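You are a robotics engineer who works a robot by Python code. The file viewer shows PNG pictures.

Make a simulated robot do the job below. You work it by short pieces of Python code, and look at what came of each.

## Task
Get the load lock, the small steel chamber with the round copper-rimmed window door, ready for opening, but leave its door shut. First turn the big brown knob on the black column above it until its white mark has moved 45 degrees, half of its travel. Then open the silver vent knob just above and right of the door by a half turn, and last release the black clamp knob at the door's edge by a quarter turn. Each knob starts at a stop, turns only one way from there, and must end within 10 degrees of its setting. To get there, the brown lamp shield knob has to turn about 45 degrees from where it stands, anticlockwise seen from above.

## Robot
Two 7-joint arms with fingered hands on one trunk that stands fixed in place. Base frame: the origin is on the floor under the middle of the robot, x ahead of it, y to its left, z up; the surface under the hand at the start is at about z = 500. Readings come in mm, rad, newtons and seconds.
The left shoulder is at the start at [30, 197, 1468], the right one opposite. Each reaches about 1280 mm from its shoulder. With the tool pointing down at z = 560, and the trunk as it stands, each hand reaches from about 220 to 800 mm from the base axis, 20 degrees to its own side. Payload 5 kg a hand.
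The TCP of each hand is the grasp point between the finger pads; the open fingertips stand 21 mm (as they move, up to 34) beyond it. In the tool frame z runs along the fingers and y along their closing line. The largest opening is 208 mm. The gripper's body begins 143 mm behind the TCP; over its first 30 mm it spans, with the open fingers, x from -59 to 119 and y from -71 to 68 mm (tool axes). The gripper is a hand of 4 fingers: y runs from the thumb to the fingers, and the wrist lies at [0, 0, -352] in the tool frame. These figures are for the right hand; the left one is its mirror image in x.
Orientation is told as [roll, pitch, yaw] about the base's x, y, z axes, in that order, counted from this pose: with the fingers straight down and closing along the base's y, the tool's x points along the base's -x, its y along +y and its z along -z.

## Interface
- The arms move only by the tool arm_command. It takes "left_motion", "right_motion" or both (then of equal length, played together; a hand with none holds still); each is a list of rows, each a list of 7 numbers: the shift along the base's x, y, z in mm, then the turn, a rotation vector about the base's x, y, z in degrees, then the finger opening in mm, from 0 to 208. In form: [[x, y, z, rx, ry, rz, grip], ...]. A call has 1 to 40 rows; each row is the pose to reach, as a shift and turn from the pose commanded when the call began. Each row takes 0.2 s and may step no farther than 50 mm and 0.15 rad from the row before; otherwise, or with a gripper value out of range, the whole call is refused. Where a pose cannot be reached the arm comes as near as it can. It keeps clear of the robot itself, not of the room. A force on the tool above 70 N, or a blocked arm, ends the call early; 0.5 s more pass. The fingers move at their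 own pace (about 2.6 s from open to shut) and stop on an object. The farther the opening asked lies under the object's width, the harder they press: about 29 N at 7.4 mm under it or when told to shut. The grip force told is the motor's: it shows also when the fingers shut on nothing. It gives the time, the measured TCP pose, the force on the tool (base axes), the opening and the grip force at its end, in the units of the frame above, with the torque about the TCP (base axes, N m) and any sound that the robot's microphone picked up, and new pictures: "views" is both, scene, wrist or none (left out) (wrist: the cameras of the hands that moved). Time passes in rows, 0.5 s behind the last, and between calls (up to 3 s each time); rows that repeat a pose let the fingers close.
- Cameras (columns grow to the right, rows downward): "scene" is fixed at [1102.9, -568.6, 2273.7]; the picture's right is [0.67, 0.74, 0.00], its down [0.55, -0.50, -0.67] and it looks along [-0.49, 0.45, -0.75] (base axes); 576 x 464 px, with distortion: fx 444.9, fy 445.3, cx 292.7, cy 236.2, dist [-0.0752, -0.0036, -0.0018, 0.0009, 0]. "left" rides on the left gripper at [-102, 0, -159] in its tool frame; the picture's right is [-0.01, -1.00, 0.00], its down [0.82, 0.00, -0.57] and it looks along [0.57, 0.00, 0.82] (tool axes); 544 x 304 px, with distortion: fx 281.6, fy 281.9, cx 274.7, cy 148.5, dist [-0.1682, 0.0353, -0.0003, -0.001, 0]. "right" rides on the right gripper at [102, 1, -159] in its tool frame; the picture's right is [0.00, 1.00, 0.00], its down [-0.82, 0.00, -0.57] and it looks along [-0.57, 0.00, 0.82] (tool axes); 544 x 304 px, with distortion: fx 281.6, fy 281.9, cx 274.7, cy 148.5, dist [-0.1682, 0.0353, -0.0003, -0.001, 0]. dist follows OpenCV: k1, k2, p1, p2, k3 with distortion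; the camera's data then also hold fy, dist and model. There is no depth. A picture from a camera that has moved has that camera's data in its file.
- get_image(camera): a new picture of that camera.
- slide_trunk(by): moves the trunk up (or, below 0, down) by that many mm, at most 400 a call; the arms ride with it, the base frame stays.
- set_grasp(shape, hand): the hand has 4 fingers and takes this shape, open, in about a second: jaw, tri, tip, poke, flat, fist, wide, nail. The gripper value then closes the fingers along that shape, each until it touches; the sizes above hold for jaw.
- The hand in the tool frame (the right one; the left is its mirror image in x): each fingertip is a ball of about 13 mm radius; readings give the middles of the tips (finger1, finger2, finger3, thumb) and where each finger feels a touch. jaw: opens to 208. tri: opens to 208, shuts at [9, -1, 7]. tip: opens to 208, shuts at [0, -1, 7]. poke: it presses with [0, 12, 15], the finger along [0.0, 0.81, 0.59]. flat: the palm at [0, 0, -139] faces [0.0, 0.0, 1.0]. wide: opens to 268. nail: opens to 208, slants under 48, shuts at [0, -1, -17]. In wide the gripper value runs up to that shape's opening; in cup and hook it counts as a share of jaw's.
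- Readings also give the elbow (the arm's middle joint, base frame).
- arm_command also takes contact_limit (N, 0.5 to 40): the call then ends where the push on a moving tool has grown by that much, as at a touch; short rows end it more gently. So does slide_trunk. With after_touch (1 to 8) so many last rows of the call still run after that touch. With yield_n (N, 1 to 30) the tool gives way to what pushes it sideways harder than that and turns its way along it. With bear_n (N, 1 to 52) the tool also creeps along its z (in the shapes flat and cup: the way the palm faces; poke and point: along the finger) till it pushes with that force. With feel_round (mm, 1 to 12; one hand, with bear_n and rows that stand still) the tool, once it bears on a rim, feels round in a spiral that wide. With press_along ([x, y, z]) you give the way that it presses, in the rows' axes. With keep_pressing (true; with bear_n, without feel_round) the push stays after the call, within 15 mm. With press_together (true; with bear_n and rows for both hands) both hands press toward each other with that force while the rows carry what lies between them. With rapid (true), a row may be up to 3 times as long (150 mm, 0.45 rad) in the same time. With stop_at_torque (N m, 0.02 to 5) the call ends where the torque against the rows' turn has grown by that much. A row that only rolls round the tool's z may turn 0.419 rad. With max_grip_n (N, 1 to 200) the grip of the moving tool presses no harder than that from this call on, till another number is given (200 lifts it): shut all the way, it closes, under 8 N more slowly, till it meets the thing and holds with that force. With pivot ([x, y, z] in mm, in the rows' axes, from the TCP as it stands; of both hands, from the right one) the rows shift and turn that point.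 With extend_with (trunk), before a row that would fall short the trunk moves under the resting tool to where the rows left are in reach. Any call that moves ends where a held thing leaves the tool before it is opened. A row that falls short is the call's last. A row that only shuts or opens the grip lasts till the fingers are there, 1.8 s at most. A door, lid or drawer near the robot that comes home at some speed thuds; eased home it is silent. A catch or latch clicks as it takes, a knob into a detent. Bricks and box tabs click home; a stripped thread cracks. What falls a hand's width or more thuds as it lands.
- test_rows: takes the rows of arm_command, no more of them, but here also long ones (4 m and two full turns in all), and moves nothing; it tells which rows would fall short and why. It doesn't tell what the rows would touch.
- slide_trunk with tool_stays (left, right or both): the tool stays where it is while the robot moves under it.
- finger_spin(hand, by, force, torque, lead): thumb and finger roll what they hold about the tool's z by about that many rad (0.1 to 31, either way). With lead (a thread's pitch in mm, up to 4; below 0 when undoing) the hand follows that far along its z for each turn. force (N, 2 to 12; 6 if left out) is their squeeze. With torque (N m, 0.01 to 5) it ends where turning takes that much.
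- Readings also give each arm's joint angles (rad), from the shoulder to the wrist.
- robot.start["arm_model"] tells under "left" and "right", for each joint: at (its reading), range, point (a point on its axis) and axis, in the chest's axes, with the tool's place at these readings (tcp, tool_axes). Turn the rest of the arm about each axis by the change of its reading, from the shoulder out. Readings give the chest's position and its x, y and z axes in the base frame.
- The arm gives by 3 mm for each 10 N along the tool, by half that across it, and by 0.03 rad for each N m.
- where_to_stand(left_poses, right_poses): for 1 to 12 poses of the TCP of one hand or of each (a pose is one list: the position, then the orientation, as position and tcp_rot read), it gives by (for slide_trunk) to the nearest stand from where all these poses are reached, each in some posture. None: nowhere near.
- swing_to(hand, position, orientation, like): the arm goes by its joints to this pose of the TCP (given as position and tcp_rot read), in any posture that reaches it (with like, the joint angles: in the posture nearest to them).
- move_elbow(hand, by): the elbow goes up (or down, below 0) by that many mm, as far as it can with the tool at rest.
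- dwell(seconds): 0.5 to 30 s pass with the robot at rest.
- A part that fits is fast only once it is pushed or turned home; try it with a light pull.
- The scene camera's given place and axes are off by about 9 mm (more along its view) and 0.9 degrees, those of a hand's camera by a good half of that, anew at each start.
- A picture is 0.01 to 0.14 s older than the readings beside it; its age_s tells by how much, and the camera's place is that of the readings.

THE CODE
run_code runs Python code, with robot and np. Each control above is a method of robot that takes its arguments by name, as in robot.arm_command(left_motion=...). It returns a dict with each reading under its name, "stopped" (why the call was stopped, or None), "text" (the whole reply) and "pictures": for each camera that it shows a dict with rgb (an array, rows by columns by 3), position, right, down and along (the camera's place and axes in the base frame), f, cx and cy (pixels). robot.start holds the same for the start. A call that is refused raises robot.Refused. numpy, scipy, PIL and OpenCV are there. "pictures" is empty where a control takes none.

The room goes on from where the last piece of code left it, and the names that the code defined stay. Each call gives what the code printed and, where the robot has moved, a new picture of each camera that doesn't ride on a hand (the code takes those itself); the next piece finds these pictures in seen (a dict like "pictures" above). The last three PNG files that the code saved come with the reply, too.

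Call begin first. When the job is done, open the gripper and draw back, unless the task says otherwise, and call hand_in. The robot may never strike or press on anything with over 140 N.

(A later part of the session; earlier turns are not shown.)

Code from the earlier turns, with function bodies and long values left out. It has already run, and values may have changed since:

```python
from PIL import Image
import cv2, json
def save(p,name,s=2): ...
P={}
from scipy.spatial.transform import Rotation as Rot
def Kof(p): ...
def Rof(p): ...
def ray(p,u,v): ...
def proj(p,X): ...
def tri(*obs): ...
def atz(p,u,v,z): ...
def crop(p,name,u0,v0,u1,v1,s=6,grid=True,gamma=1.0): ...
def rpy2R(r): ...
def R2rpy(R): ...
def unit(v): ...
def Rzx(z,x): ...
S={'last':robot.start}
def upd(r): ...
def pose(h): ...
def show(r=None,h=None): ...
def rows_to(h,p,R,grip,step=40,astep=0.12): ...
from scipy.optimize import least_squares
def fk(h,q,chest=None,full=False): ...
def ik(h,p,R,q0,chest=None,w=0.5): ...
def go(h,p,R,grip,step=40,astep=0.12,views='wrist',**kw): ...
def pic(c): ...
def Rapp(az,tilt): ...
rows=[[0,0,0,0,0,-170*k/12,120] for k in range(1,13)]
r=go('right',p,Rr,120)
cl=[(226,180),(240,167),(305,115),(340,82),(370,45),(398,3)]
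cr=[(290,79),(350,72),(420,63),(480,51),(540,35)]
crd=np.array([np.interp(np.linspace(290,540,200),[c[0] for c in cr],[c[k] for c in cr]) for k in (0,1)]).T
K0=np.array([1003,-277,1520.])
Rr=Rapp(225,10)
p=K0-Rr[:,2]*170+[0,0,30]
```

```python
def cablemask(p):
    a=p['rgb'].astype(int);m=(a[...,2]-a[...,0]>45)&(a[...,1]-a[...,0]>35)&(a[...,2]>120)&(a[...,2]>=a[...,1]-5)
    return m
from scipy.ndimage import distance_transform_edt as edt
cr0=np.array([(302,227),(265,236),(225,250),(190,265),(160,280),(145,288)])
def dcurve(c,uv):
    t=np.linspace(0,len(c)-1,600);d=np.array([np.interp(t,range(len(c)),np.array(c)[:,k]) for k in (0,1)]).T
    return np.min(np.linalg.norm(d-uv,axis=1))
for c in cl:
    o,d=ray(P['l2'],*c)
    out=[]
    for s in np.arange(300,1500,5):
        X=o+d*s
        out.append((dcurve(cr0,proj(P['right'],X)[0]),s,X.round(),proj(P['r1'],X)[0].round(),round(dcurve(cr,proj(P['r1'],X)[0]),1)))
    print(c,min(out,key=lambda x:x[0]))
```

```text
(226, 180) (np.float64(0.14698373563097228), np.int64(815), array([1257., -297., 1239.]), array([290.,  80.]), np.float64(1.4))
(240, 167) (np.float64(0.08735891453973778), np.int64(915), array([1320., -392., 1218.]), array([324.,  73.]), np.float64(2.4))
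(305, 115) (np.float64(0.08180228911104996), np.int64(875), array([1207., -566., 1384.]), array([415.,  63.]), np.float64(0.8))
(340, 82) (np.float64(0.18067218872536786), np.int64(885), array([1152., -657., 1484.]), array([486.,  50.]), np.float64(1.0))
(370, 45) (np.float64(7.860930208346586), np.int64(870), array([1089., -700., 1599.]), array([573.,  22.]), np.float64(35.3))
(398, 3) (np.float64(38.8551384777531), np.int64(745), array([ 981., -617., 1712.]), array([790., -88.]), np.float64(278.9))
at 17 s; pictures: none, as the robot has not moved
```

```python
Rr=Rapp(220,5);p=K0-Rr[:,2]*150+[0,0,30]
r=go('right',p,Rr,120);print(p)
P['r2']=pic('right');save(P['r2'],'r.png')
crop(P['r2'],'a.png',200,0,340,130,7)
```

```text
t 21.9 stopped None
right pos [889.2, -377.1, 1563.9] rot [-0.015, 1.486, -2.462] F [0.3, -0.1, 0.4] M [-0.01, -0.01, -0.03] w 119.7 gf 0.0 q [0.777, 0.494, 0.361, 1.536, -1.831, -0.956, 2.545] elbow [225.7, -496.2, 1787.5]
[ 888.53058809 -373.05124132 1563.07336141]
at 22 s; pictures: scene, r.png, a.png
```

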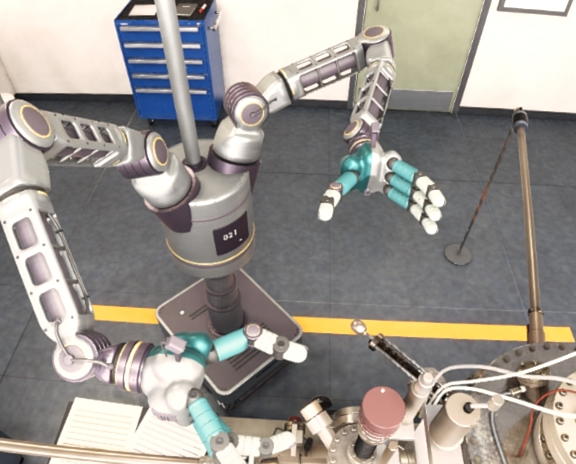

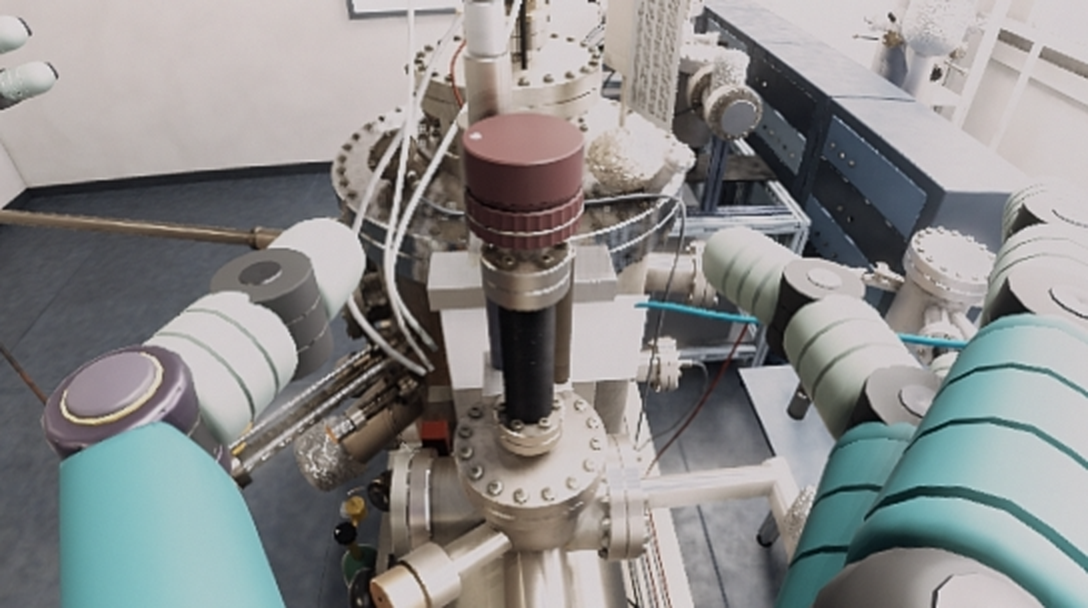

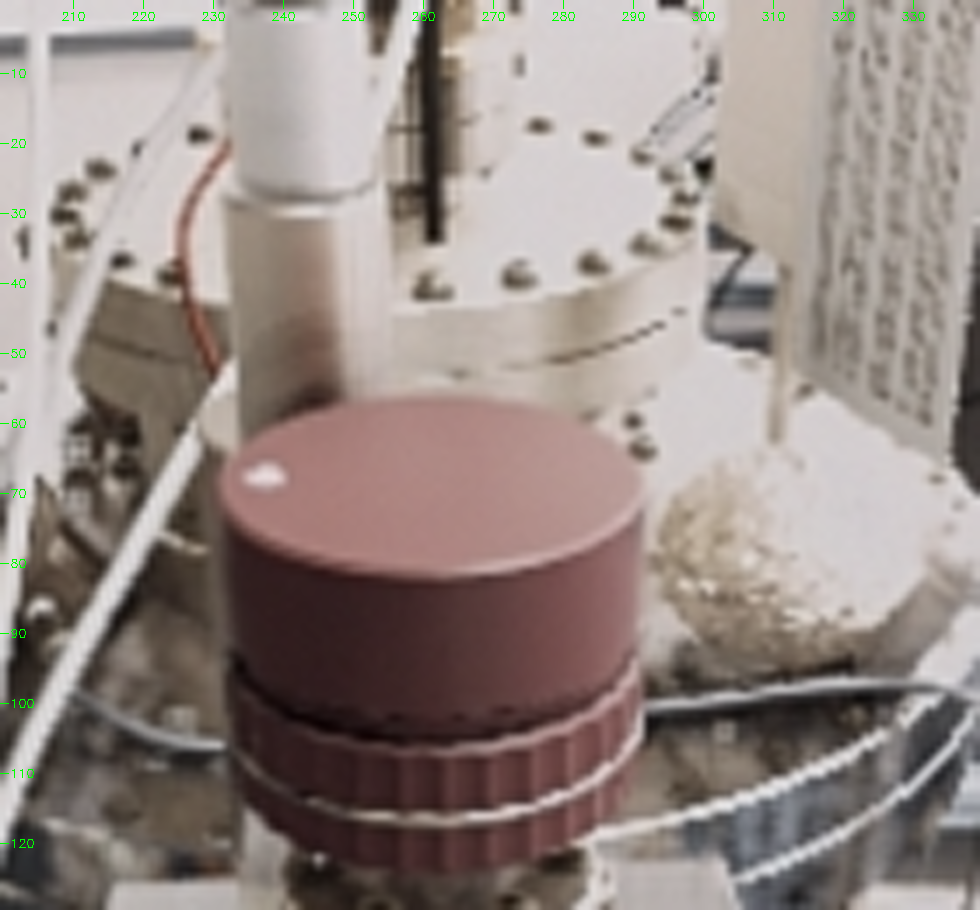

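```python
print('mark r1 r2',tri((P['r1'],239.8,62.1),(P['r2'],237.2,67.4)))
print('mark all',tri((P['r1'],239.8,62.1),(P['r2'],237.2,67.4),(P['scene'],382.2,390.2),(P['l2'],281.3,100.3)))
print('ctr',tri((P['r1'],258.3,53.2),(P['r2'],261.3,67.8)))
print('ctr',tri((P['r1'],258.3,53.2),(P['r2'],261.3,67.8),(P['right'],318,257)))
print('micro',tri((P['r1'],218,19),(P['r2'],243,26)))
pp,RR=pose('right')
im=cv2.resize(P['r2']['rgb'],None,fx=3,fy=3,interpolation=cv2.INTER_CUBIC)
for t in S['last']['right_fingertips']:
    X=pp+RR@np.array(t);uv=proj(P['r2'],X)[0];dist=(X-P['r2']['position'])@P['r2']['along'];print(uv,dist)
    cv2.circle(im,tuple(int(x) for x in (uv+.5)*3),int(3*13*281/dist),(255,0,0),1)
Image.fromarray(im).save('a.png')
```

```text
mark r1 r2 (array([ 986. , -240.8, 1544.1]), [0.4, 0.4])
mark all (array([ 982.6, -246.4, 1545.6]), [5.0, 1.7, 7.1, 0.9])
ctr (array([1006.4, -260.7, 1542.1]), [0.5, 0.5])
ctr (array([ 994.2, -272.6, 1547.5]), [11.0, 1.7, 12.4])
micro (array([1028.6, -209.4, 1576.6]), [1.3, 1.3])
[532.46052919 104.75430163] 150.45037552112709
[375.87684477 130.94954493] 194.29691929267543
[486.83919451 193.24381362] 193.2681842871523
[165.94368337 133.09461273] 193.6244451525313
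at 22 s; pictures: a.png
```

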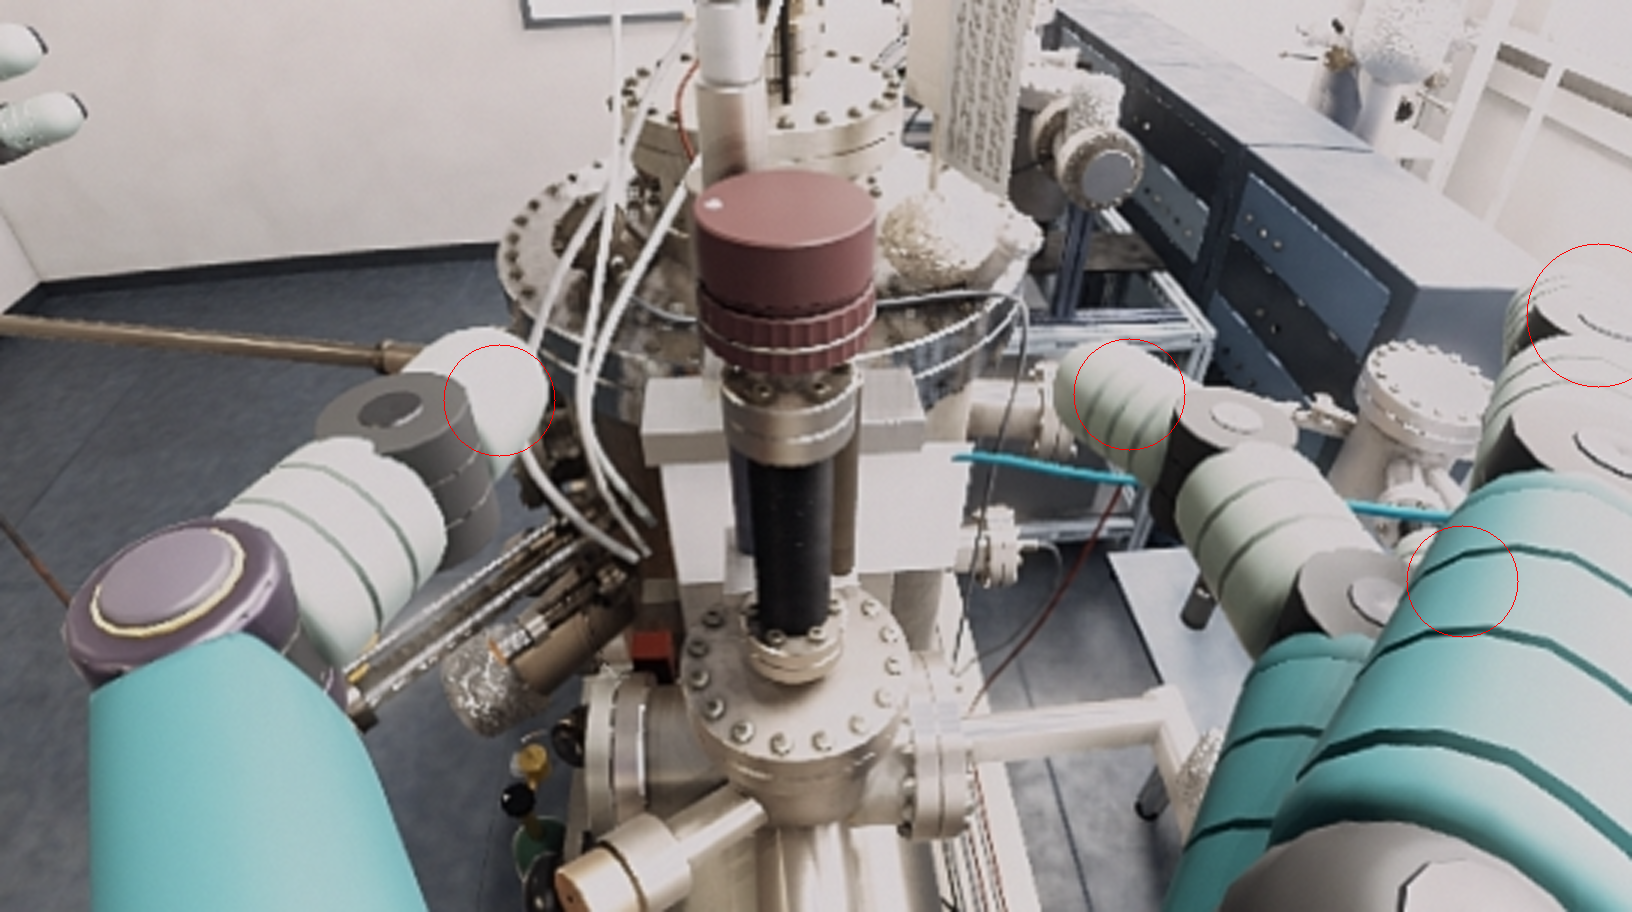

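```python
crop(P['r1'],'a.png',130,150,330,304,6)
crop(P['r2'],'b.png',130,150,330,304,6)
crop(P['right'],'c.png',270,30,430,180,7)
```

```text
at 22 s; pictures: a.png, b.png, c.png
```

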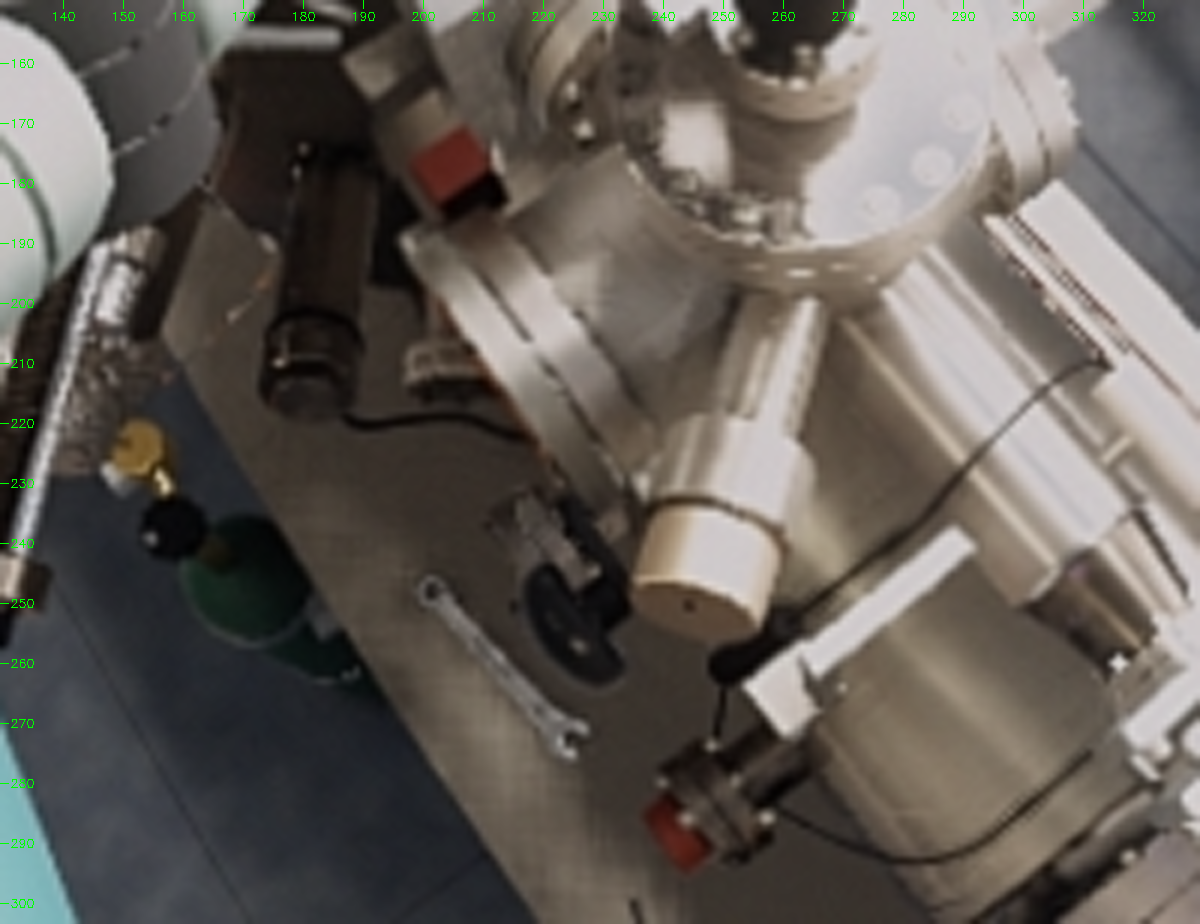

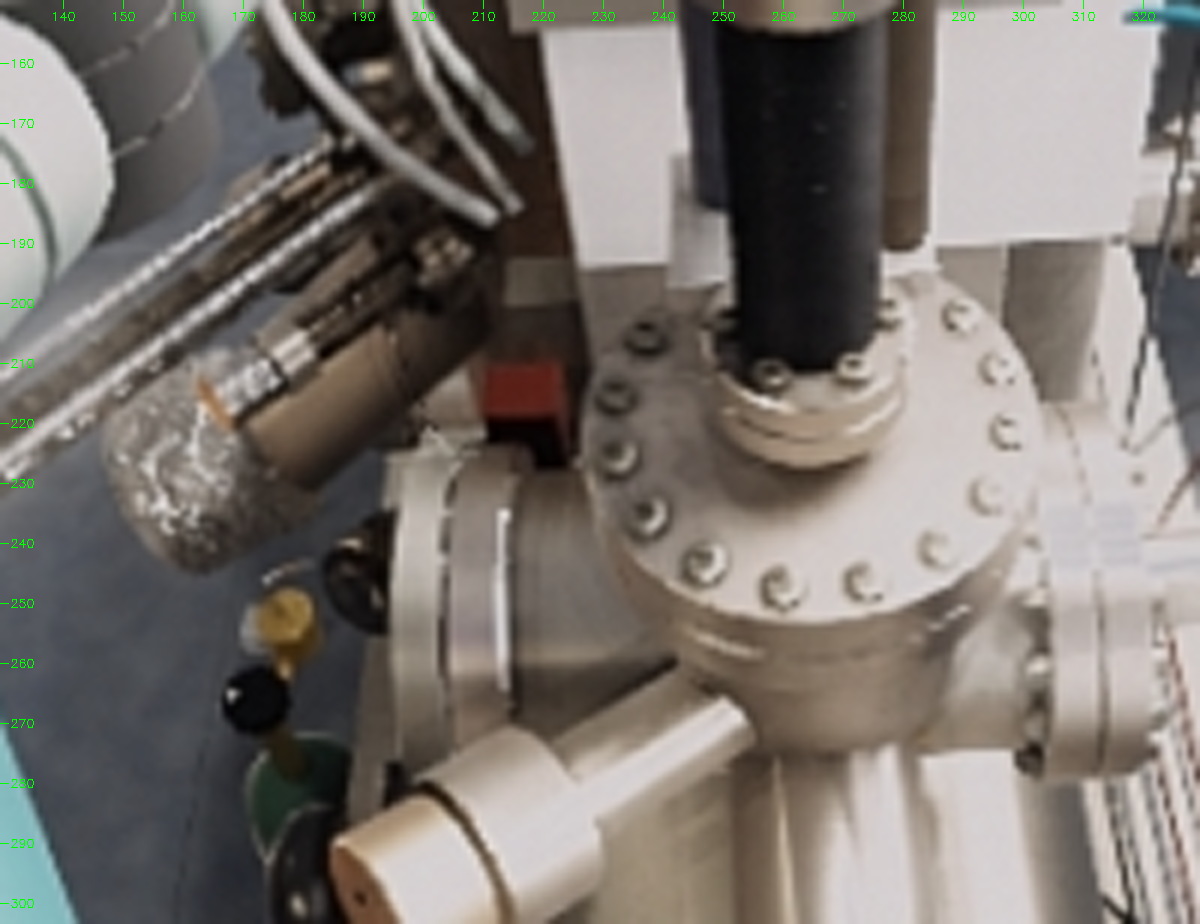

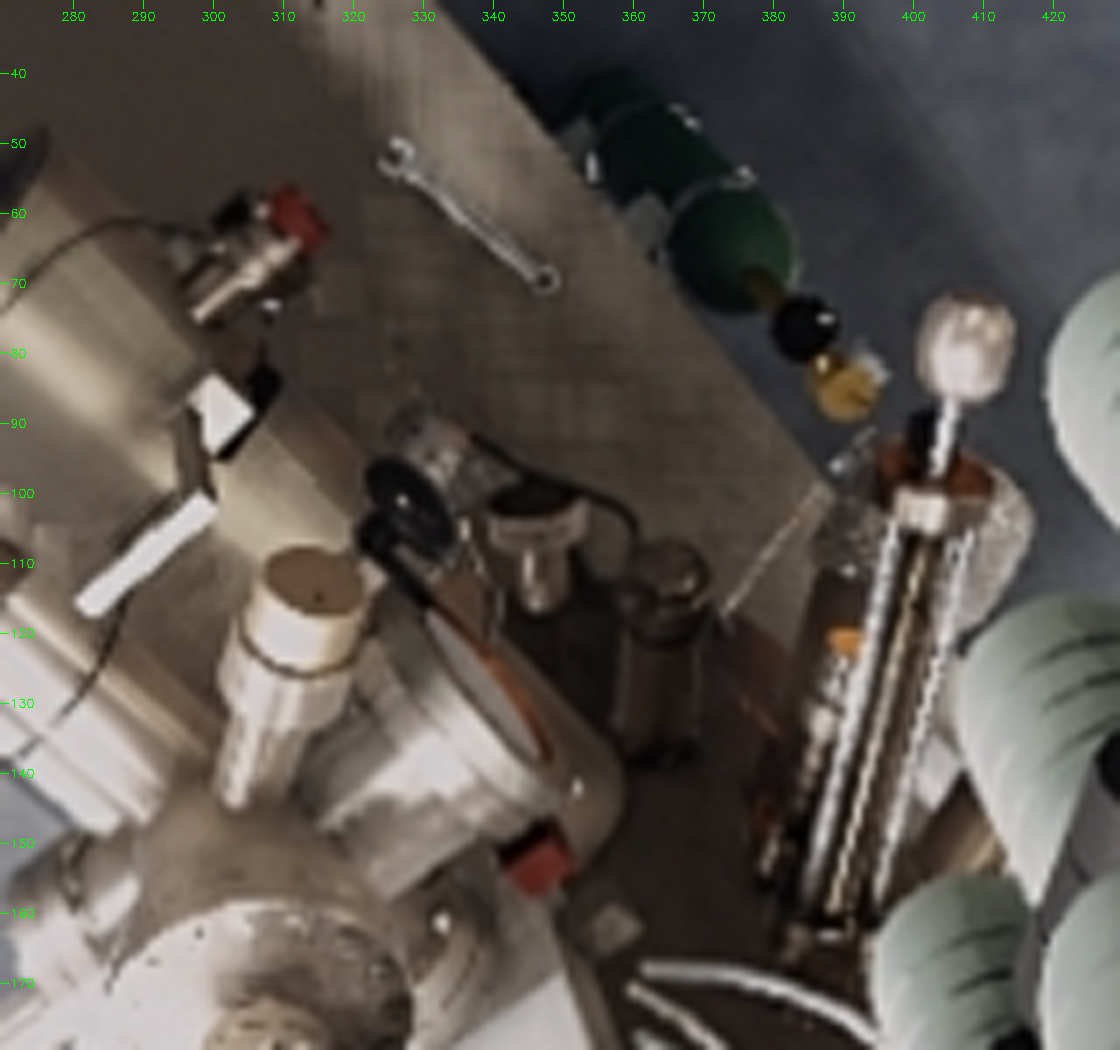

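```python
crop(P['l1'],'a.png',190,100,360,304,5)
crop(P['l3'],'b.png',190,30,370,304,4)
crop(P['l2'],'c.png',160,100,360,304,5)
```

```text
at 22 s; pictures: a.png, b.png, c.png
```

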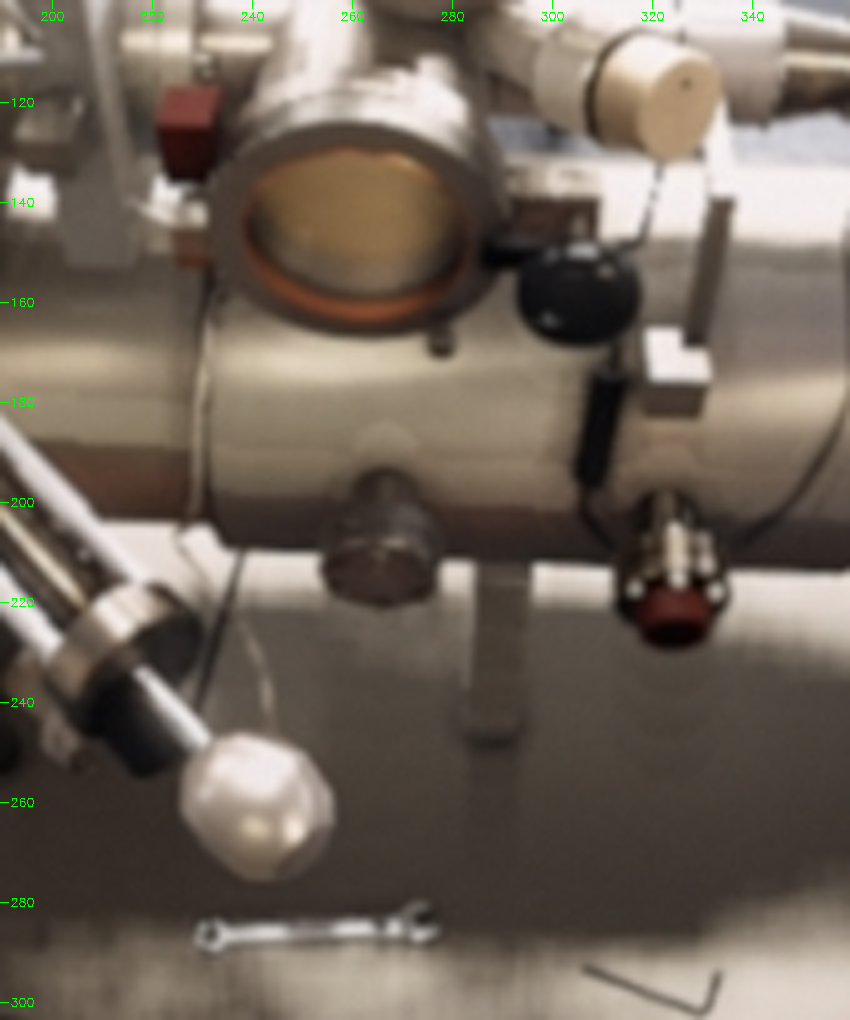

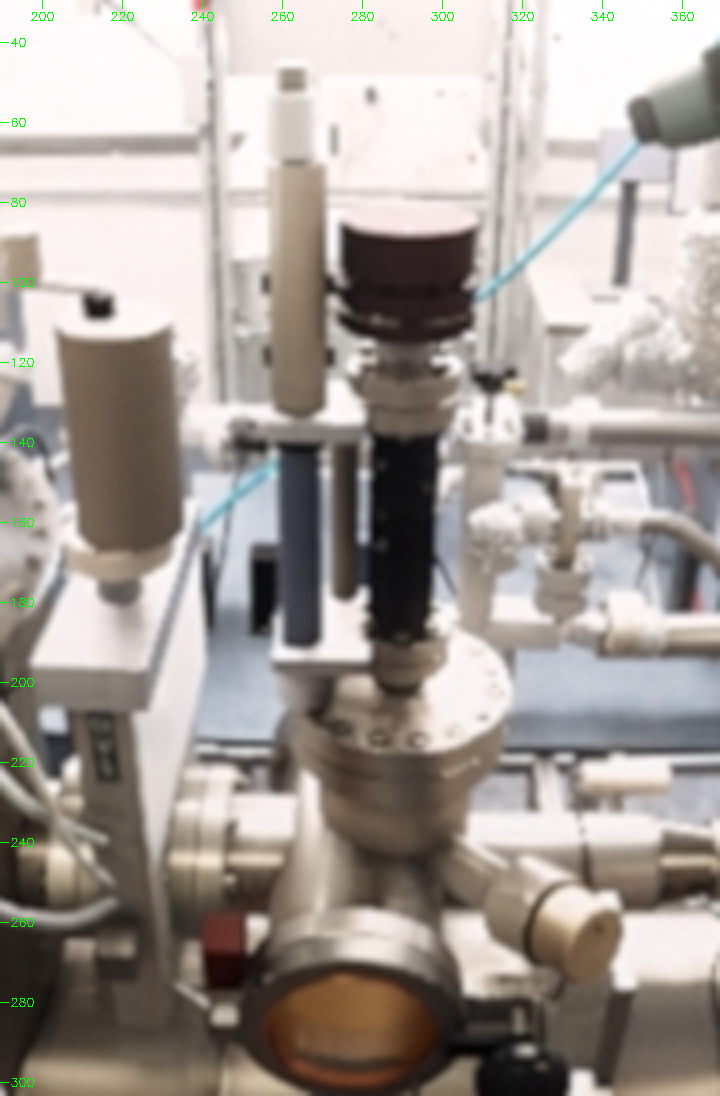

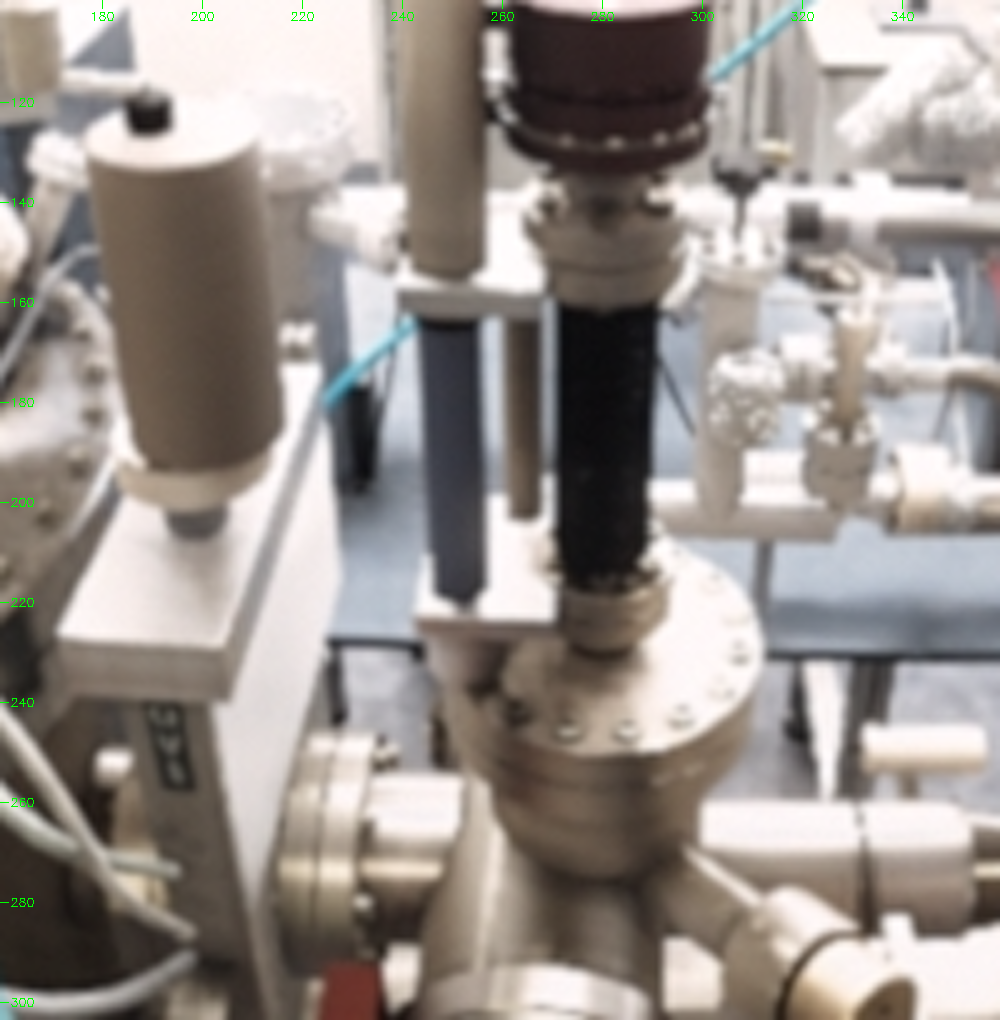

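```python
OBS={
'vmark':{'r1':(244.3,250.4),'r2':(189.5,299.0),'right':(315.1,114.7),'l1':(326.8,116.3),'l3':(339.5,261.3)},
'cube':{'r1':(204.7,176.7),'r2':(216.6,214.2),'right':(346.8,153.6),'l1':(227.2,120.6),'l3':(245.3,261.5)},
'wr':{'r1':(201.3,248.2),'right':(347.4,69.4),'l1':(231.7,286.4)},
'ball':{'r1':(158.3,237.2),'r2':(172,266.2),'right':(384.6,76.4)},
'yel':{'r1':(152.7,223.8),'r2':(177,251.7),'right':(390,85.8)},
'wob':{'right':(407.4,79.3),'l1':(241,261),'scene':(358.3,326.3)},
'blk':{'r1':(224.8,253.8),'right':(328,102),'l1':(305.3,158.5)},
'bmark':{'r1':(239.8,62.1),'r2':(237.2,67.4),'scene':(382.2,390.2),'l2':(281.3,100.3)},
'btop':{'r1':(258.3,53.2),'r2':(261.3,67.8),'right':(318,256.8),'scene':(383.5,407),'l2':(282,96.6),'l3':(291.5,84)},
'mtop':{'scene':(428.3,377),'right':(344,292),'l2':(245,52.3),'l3':(262.5,46.5)},
'gv':{'scene':(468.5,406.5),'right':(358.5,264),'l2':(189.3,118.5),'l3':(213.8,103),'r1':(190.5,26.5)},
}
def camof(k): return {'r':'right','l':'left','s':'scene'}[k[0]]
def adj(p,x):
    q=dict(p);R=Rof(p);q['position']=np.array(p['position'])+R@x[:3];R2=R@Rot.from_rotvec(np.radians(x[3:])).as_matrix()
    q['right'],q['down'],q['along']=R2.T;return q
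CAL={c:np.zeros(6) for c in ['scene','left','right']};VC={}
def ba(verbose=True):
    names=list(OBS);views=sorted({v for o in OBS.values() for v in o});cams=['scene','left','right']
    X0=np.array([tri(*[(P[v],*uv) for v,uv in OBS[n].items()])[0] for n in names])
    x0=np.r_[np.zeros(18+6*len(views)),X0.ravel()]
    def f(x,ret=False):
        c={k:x[6*i:6*i+6] for i,k in enumerate(cams)};vv={k:x[18+6*i:24+6*i] for i,k in enumerate(views)}
        X=x[18+6*len(views):].reshape(-1,3);res=[];info={}
        for v in views:
            q=adj(P[v],c[camof(v)]+vv[v]);idx=[i for i,n in enumerate(names) if v in OBS[n]]
            e=proj(q,X[idx])-np.array([OBS[names[i]][v] for i in idx]);res+=list(e.ravel()/0.5)
            for i,ee in zip(idx,e): info.setdefault(names[i],{})[v]=ee.round(1).tolist()
        for k in cams: res+=list(c[k]/(np.array([5,5,8,.6,.6,.6]) if k=='scene' else np.array([3,3,3,.35,.35,.35])))
        for k in views: res+=list(vv[k]/(np.array([1,1,1,.12,.12,.12])*(0.01 if k[0]=='s' else 1)))
        if ret: return c,vv,dict(zip(names,X)),info
        return np.array(res)
    s=least_squares(f,x0,loss='soft_l1',f_scale=2.0)
    c,vv,X,info=f(s.x,True);CAL.update(c);VC.update(vv)
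    sd=np.sqrt(np.diag(np.linalg.inv(s.jac.T@s.jac)))[18+6*len(views):].reshape(-1,3)
    if verbose:
        print('cost',s.cost)
        for k in c: print(k,c[k].round(2))
        for k in vv: print(k,vv[k].round(2))
        for n,d in zip(names,sd): print(n,X[n].round(1),d.round(1),info[n])
    return X
def C(k): return adj(P[k],CAL[camof(k)]+VC.get(k,np.zeros(6)))
X=ba()
pp,RR=pose('right')
for t in S['last']['right_fingertips']: print(proj(adj(P['r2'],CAL['right']),pp+RR@np.array(t)))
```

```text
cost 18.54082578355525
scene [ 0.03  2.78 -0.49  0.15  0.26 -0.52]
left [-1.94 -0.19 -0.3  -0.31  0.28 -0.13]
right [ 4.62  1.11 -2.31 -0.35  0.46 -0.78]
l1 [-0.07 -0.7  -0.01  0.08  0.03  0.05]
l2 [-0.44  0.38 -0.01 -0.05 -0.04 -0.07]
l3 [ 0.3   0.27 -0.01 -0.06  0.05  0.  ]
r1 [ 0.7  -0.23 -0.26  0.02  0.04  0.02]
r2 [-0.46  0.36  0.52 -0.   -0.02 -0.01]
right [ 0.2  -0.01 -0.5  -0.06  0.03 -0.08]
scene [ 0.  0. -0.  0.  0. -0.]
vmark [ 824.6 -251.5 1181.1] [1.8 1.5 3.5] {'l1': [0.2, 0.1], 'l3': [-0.2, -0.0], 'r1': [-0.0, 0.1], 'r2': [0.1, -0.3], 'right': [-0.1, -0.1]}
cube [ 999.6 -119.2 1136.1] [2.5 1.8 3.9] {'l1': [-0.0, -0.2], 'l3': [-0.1, 0.3], 'r1': [0.2, -0.2], 'r2': [-0.3, -0.0], 'right': [-0.3, -0.0]}
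wr [915.4   9.8 509.5] [ 4.2  4.  14.5] {'l1': [0.1, 0.1], 'r1': [-0.0, 0.0], 'right': [-0.0, 0.2]}
ball [923.9 195.4 565.5] [ 4.4  7.7 16.6] {'r1': [-0.1, 0.3], 'r2': [0.2, -0.2], 'right': [-0.1, -0.0]}
yel [983.1 246.4 547.1] [ 5.3  8.7 17.7] {'r1': [-0.1, 0.0], 'r2': [0.0, 0.3], 'right': [0.2, 0.2]}
wob [ 732.3   48.6 1096.7] [2.2 2.3 5. ] {'l1': [-0.3, -0.3], 'right': [-0.1, -0.9], 'scene': [-0.1, -0.1]}
blk [ 825.1 -197.6 1093.2] [2.  1.8 4.3] {'l1': [0.1, 0.1], 'r1': [0.1, -0.1], 'right': [0.2, 0.0]}
bmark [ 986.  -247.6 1541.6] [1.8 1.4 2. ] {'l2': [0.1, -0.0], 'r1': [0.1, -0.0], 'r2': [-0.1, 0.1], 'scene': [0.2, -0.0]}
btop [1006.2 -267.6 1539.8] [1.9 1.3 2. ] {'l2': [-0.4, -0.2], 'l3': [0.1, -0.3], 'r1': [0.0, 0.3], 'r2': [0.0, 0.2], 'right': [-0.1, 0.2], 'scene': [0.1, -0.1]}
mtop [1033.  -212.1 1616.5] [2.1 1.6 2. ] {'l2': [-0.0, -0.2], 'l3': [-0.3, 0.0], 'right': [0.5, 0.0], 'scene': [-0.5, 0.4]}
gv [1104.4 -140.1 1502.3] [2.4 1.7 2.2] {'l2': [0.2, 0.8], 'l3': [0.6, 0.2], 'r1': [-0.1, -0.6], 'right': [0.0, 0.4], 'scene': [0.3, -0.2]}
[[521.52847456 105.30978203]]
[[366.42698112 129.1310051 ]]
[[476.51812697 192.65308899]]
[[158.8013088  128.46424372]]
at 22 s; pictures: none, as the robot has not moved
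```

```python
Kc=X['btop'].copy()
for v,l,rr in [('r1',(230,54.5),(286.5,54)),('r2',(231,69),(291.7,68.5))]:
    a=atz(C(v),*l,Kc[2]);b=atz(C(v),*rr,Kc[2]);print('dia',np.linalg.norm(a-b),(a+b)/2)
d=X['bmark']-Kc;print('mark az',np.degrees(np.arctan2(d[1],d[0])),np.linalg.norm(d[:2]))
for z in [1540,1520,1510,1505,1490]: print(z,proj(C('r2'),[Kc[0]-35*np.cos(.7),Kc[1]-35*np.sin(.7),z]))
G=np.array([Kc[0],Kc[1]+0.7,1526.])
Rg=Rapp(200,10)
p=G-Rg[:,2]*(7+70)
r=go('right',p,Rg,104)
r=go('right',p,Rg,104);print(p,R2rpy(Rg))
P['r3']=pic('right');save(P['r3'],'r.png')
P['l4']=pic('left');crop(P['l4'],'l.png',230,30,450,150,5)
```

```text
dia 72.00204645553339 [1005.1216094  -267.64122119 1539.80400363]
dia 71.47627964201352 [1004.90173269 -268.80131649 1539.80400363]
mark az 135.2782152907983 28.42411106893573
1540 [[260.22258571  81.1545445 ]]
1520 [[260.57768788  97.32552874]]
1510 [[260.75036262 104.98711229]]
1505 [[260.83542392 108.71580642]]
1490 [[261.08537103 119.50720759]]
t 23.8 stopped None
right pos [935.5, -288.0, 1538.5] rot [0.013, 1.397, -2.779] F [-0.3, -0.2, 0.5] M [0.0, 0.0, 0.0] w 103.1 gf 0.0 q [0.627, 0.407, 0.463, 1.841, -1.025, -0.459, 1.878] elbow [223.0, -451.4, 1828.0]
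t 24.6 stopped None
right pos [933.3, -293.5, 1540.7] rot [0.013, 1.397, -2.777] F [-0.5, 0.7, -0.6] M [0.02, 0.02, 0.0] w 103.1 gf 0.1 q [0.639, 0.403, 0.468, 1.84, -1.047, -0.461, 1.897] elbow [219.7, -453.0, 1830.4]
[ 934.93714491 -292.78947857 1539.37090968] [-2.22044605e-16  1.39626340e+00 -2.79252680e+00]
at 25 s; pictures: scene, r.png, l.png
```

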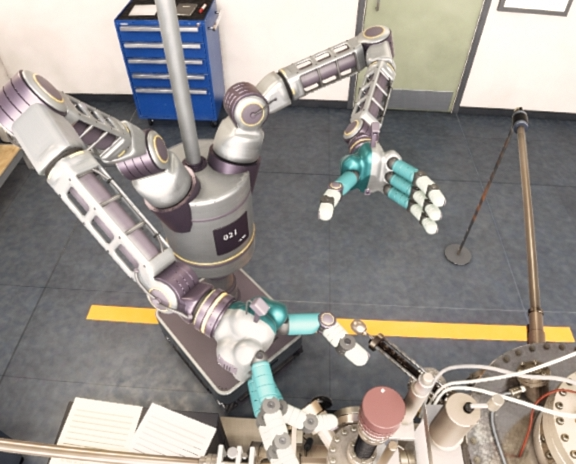

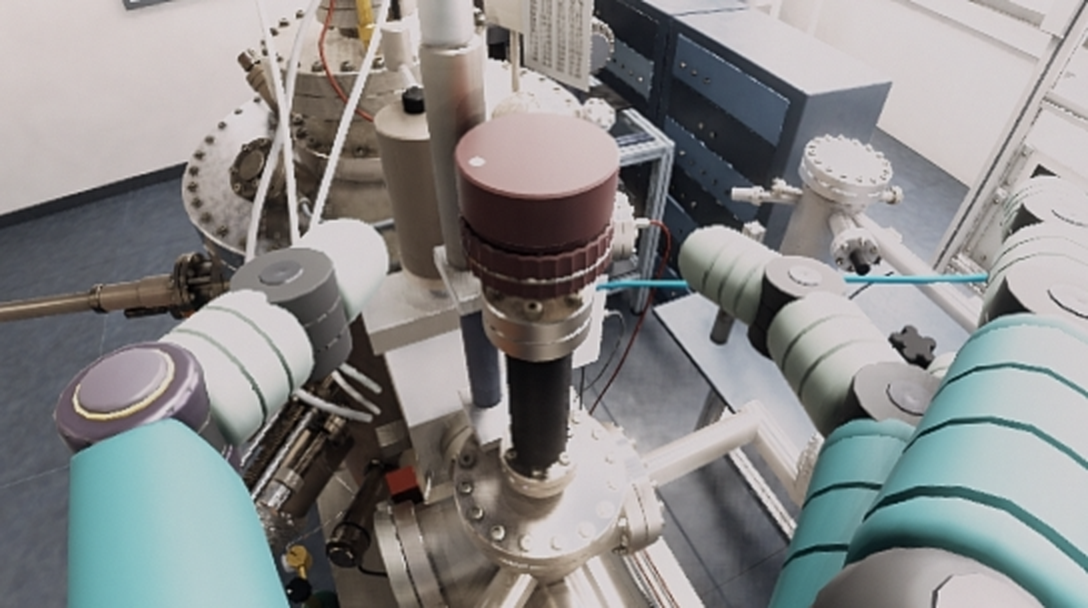

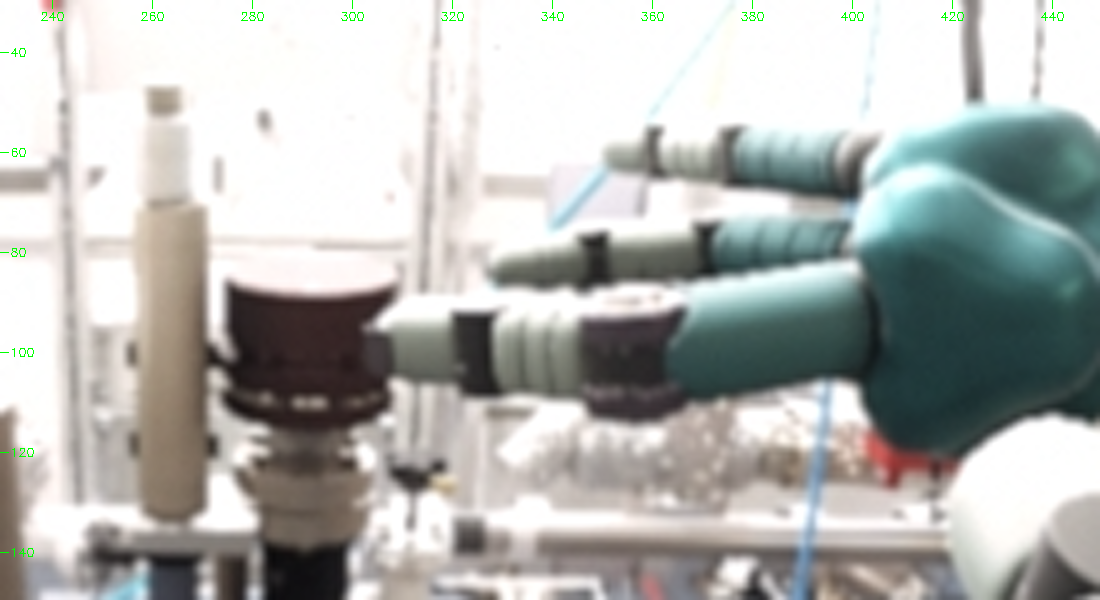

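```python
def tips(h):
    pp,RR=pose(h);return [pp+RR@np.array(t) for t in S['last'][h+'_fingertips']]
print([proj(C('l4'),t).round(1) for t in tips('right')])
print('knob pred in r3',proj(C('r3'),Kc),proj(C('r3'),X['bmark']))
G=np.array([1005.7,-267.6,1526.])
p=G-Rg[:,2]*7
r=go('right',p,Rg,104,step=12,contact_limit=6)
print(p,np.round(tips('right'),1))
P['r4']=pic('right');save(P['r4'],'r.png')
P['l5']=pic('left');crop(P['l5'],'l.png',230,30,450,150,5)
```

```text
[array([[355. ,  58.2]]), array([[333.4,  82. ]]), array([[357.1,  89.1]]), array([[314.2,  96.8]])]
knob pred in r3 [[269.41568408  76.55744507]] [[238.78220029  81.89152933]]
t 27.9 stopped None
right pos [998.7, -270.7, 1525.3] rot [-0.023, 1.39, -2.818] F [0.3, 0.4, 0.3] M [0.02, -0.02, -0.01] w 103.1 gf 0.0 q [0.559, 0.536, 0.468, 1.682, -1.019, -0.382, 1.861] elbow [274.8, -452.3, 1793.2]
[ 999.22208395 -269.95776862 1527.21553724] [[1042.2 -429.4 1564.8]
 [1028.4 -329.1 1524.1]
 [1029.2 -433.9 1490.8]
 [ 980.2 -206.1 1525.3]]
at 28 s; pictures: scene, r.png, l.png
```

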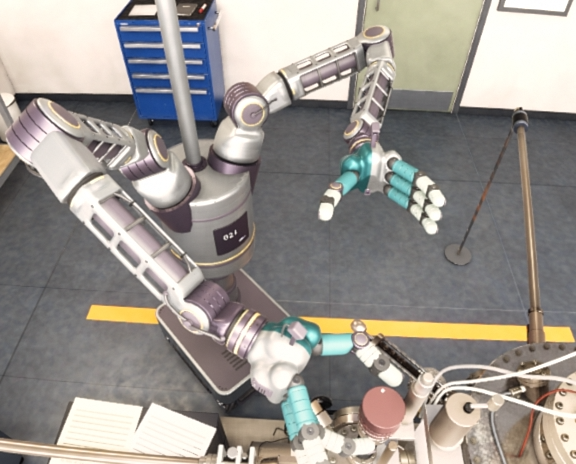

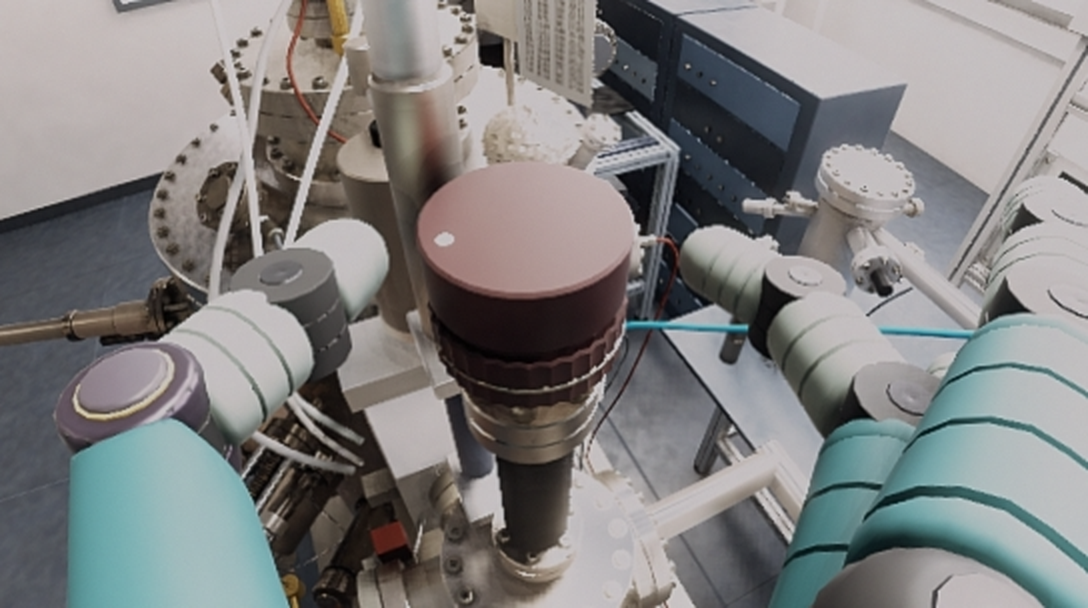

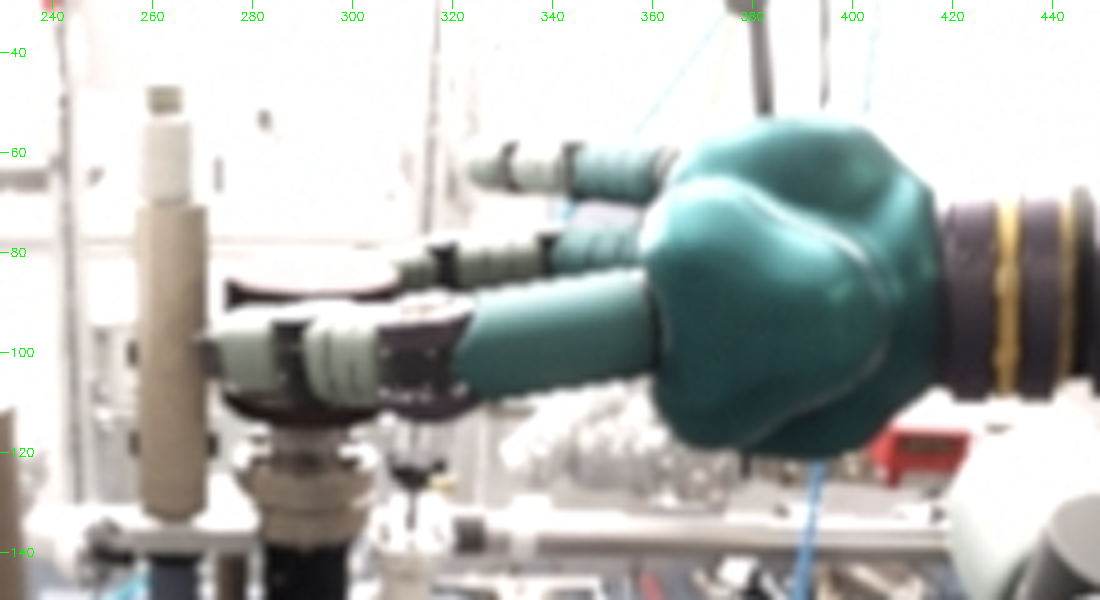

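```python
def rel(h,rows,**kw):
    kw.setdefault('views','none')
    r=upd(robot.arm_command(**{h+'_motion':rows},**kw));show(r,h);return r
pp,RR=pose('right')
d=-RR[:,1]*1.0+[0,0,1.5]+RR[:,2]*1.0
r=rel('right',[list(d)+[0,0,0,84]]*3)
r=rel('right',[[0,0,0,0,0,0,60]]*5,max_grip_n=15)
print(r['text'])
pp,RR=pose('right');print('F tool',RR.T@r['right_contact_force'],'M tool',RR.T@r['right_moment'],np.round(tips('right'),1))
P['r5']=pic('right');save(P['r5'],'r.png')
```

```text
t 29.0 stopped None
right pos [999.1, -269.7, 1528.0] rot [-0.023, 1.394, -2.814] F [-0.3, -0.4, 0.5] M [-0.01, -0.02, -0.01] w 83.5 gf 0.0 q [0.553, 0.538, 0.466, 1.681, -1.014, -0.379, 1.855] elbow [277.1, -451.6, 1791.2]
t 30.9 stopped None
right pos [1000.7, -270.1, 1527.5] rot [-0.021, 1.391, -2.812] F [0.0, 2.5, -0.8] M [0.0, -0.01, 0.05] w 65.9 gf 14.7 q [0.553, 0.538, 0.468, 1.679, -1.018, -0.379, 1.859] elbow [277.1, -451.6, 1791.2]
t: 30.9
left_position: [734.0, 29.9, 1599.9]
left_tcp_rot: [3.113, -1.419, 2.431]
left_contact_force: [-0.8, 0.1, 0.5]
left_mean force: [-0.15, 0.1, 0.07]
left_moment: [0.04, 0.01, 0.0]
left_gripper_width: 207.8
left_grasp_force: 0.1
left_shape: jaw
left_fingertips: [[-36.9, 117.2, 8.2], [-0.2, 116.8, 8.6], [36.7, 116.7, 8.3], [0.2, -120.7, 6.2]]
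left_joint angles: [-1.943, -0.941, -1.651, 2.307, -0.557, -0.435, 0.808]
left_elbow: [210.3, 619.6, 1612.7]
right_position: [1000.7, -270.1, 1527.5]
right_tcp_rot: [-0.021, 1.391, -2.812]
right_contact_force: [0.0, 2.5, -0.8]
right_mean force: [0.08, 1.23, 0.19]
right_moment: [0.0, -0.01, 0.05]
right_gripper_width: 65.9
right_grasp_force: 14.7
right_shape: tip
right_fingertips: [[36.5, 142.4, -1.8], [0.7, 45.1, 7.7], [-36.4, 143.5, -2.5], [-0.3, -49.4, 5.8]]
right_touch: [-, [-0.1, 35.2, 5.8], -, [0.1, -36.9, 7.7]]
right_joint angles: [0.553, 0.538, 0.468, 1.679, -1.018, -0.379, 1.859]
right_elbow: [277.1, -451.6, 1791.2]
right joints allow a turn about the tool's z of: [4.712, -6.283]
trunk travel left (down, up): [-321.0, 169.0]
chest position: [5.0, 0.1, 1467.0]
chest axes: [[1.0, 0.0, -0.0039], [0.0, 1.0, -0.0003], [0.0039, 0.0003, 1.0]]
F tool [-0.64240553 -2.3451931   0.98862756] M tool [ 0.04861521  0.00920503 -0.01232187] [[1054.1 -402.3 1563.2]
 [1023.4 -309.8 1526.6]
 [1041.5 -407.8 1491.6]
 [ 989.1 -221.8 1526.4]]
at 31 s; pictures: scene, r.png
```

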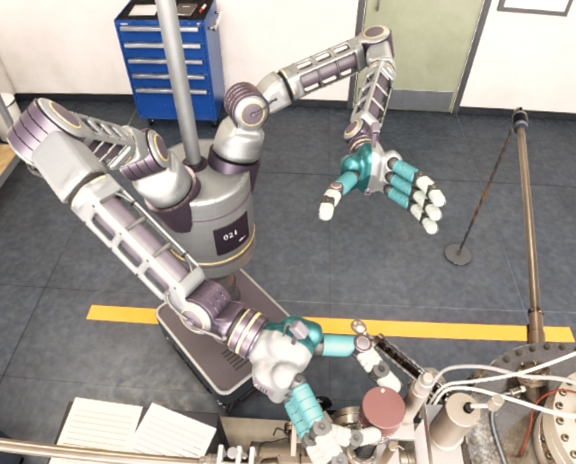

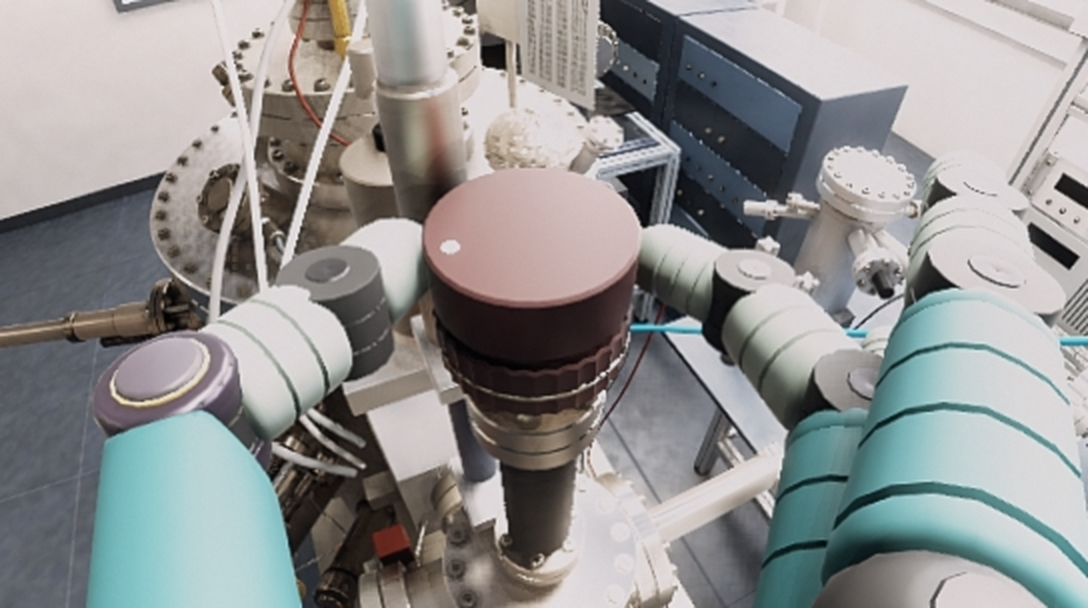

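```python
def brown_angle(p,cam='right',dbg=None,guess=None):
    # rectify the top plane and find the mark
    q=adj(p,CAL[cam]); g=np.arange(-45,45.01,0.25); xx,yy=np.meshgrid(g,g)
    W=np.c_[Kc[0]-yy.ravel(),Kc[1]-xx.ravel(),np.full(xx.size,Kc[2]+1)]
    uv=proj(q,W).reshape(len(g),len(g),2).astype(np.float32)
    im=cv2.remap(p['rgb'],uv[...,0],uv[...,1],cv2.INTER_CUBIC)
    b=im[...,2].astype(float); b=cv2.GaussianBlur(b,(0,0),6)-cv2.GaussianBlur(b,(0,0),14)
    rr=np.hypot(xx,yy); b[(rr<24)|(rr>31)]=-99
    i=np.unravel_index(b.argmax(),b.shape); az=np.degrees(np.arctan2(-xx[i],-yy[i]))%360
    cv2.circle(im,(180,180),143,(0,255,0),1);cv2.drawMarker(im,(int(i[1]),int(i[0])),(255,0,0))
    return az,rr[i],im
print([brown_angle(P[k])[:2] for k in ['r1','r2','r3','r4','r5']],brown_angle(P['scene'],'scene')[:2])
pp,RR=pose('right');piv=RR@np.array([0,-0.9,6.8])
print(robot.test_rows(right_motion=[[0,0,0,0,0,a,60] for a in range(5,50,5)],pivot=list(piv))['text'])
r=rel('right',[[0,0,0,0,0,a,60] for a in np.arange(2,20.1,2)]+[[0,0,0,0,0,20,60]]*2,pivot=list(piv),stop_at_torque=0.9)
print(r['right_touch'],r.get('right_mean force'))
P['r6']=pic('right');save(P['r6'],'r.png')
a=brown_angle(P['r6']);print(a[:2]);Image.fromarray(np.hstack([brown_angle(P['r5'])[2],a[2]])).save('a.png')
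```

```text
[(np.float64(133.28506980447344), np.float64(29.534936939157326)), (np.float64(129.87180895814717), np.float64(27.68799378792187)), (np.float64(127.56859202882751), np.float64(28.702134066999268)), (np.float64(130.383647906449), np.float64(28.553677521468227)), (np.float64(128.246425964469), np.float64(27.057808484797878))] (np.float64(135.35150343987334), np.float64(28.815143588051058))
every row is in reach
right fingertips at the last pose, as now bent (base frame): [[1136.0, -330.0, 1564.0], [1048.0, -285.0, 1526.0], [1130.0, -342.0, 1491.0], [962.0, -247.0, 1527.0]]
t 33.5 stopped None
right pos [1001.5, -271.8, 1529.1] rot [-0.03, 1.391, -2.472] F [-0.1, 2.7, 0.6] M [-0.01, 0.04, -0.03] w 65.6 gf 14.8 q [0.572, 0.663, 0.396, 1.354, -1.979, -0.705, 2.697] elbow [313.7, -468.6, 1745.0]
[None, [-0.3, 35.1, 6.5], None, [0.0, -36.6, 7.7]] [0.46, 3.71, 0.41]
(np.float64(149.1279166369197), np.float64(26.796688228212084))
at 33 s; pictures: scene, r.png, a.png
```

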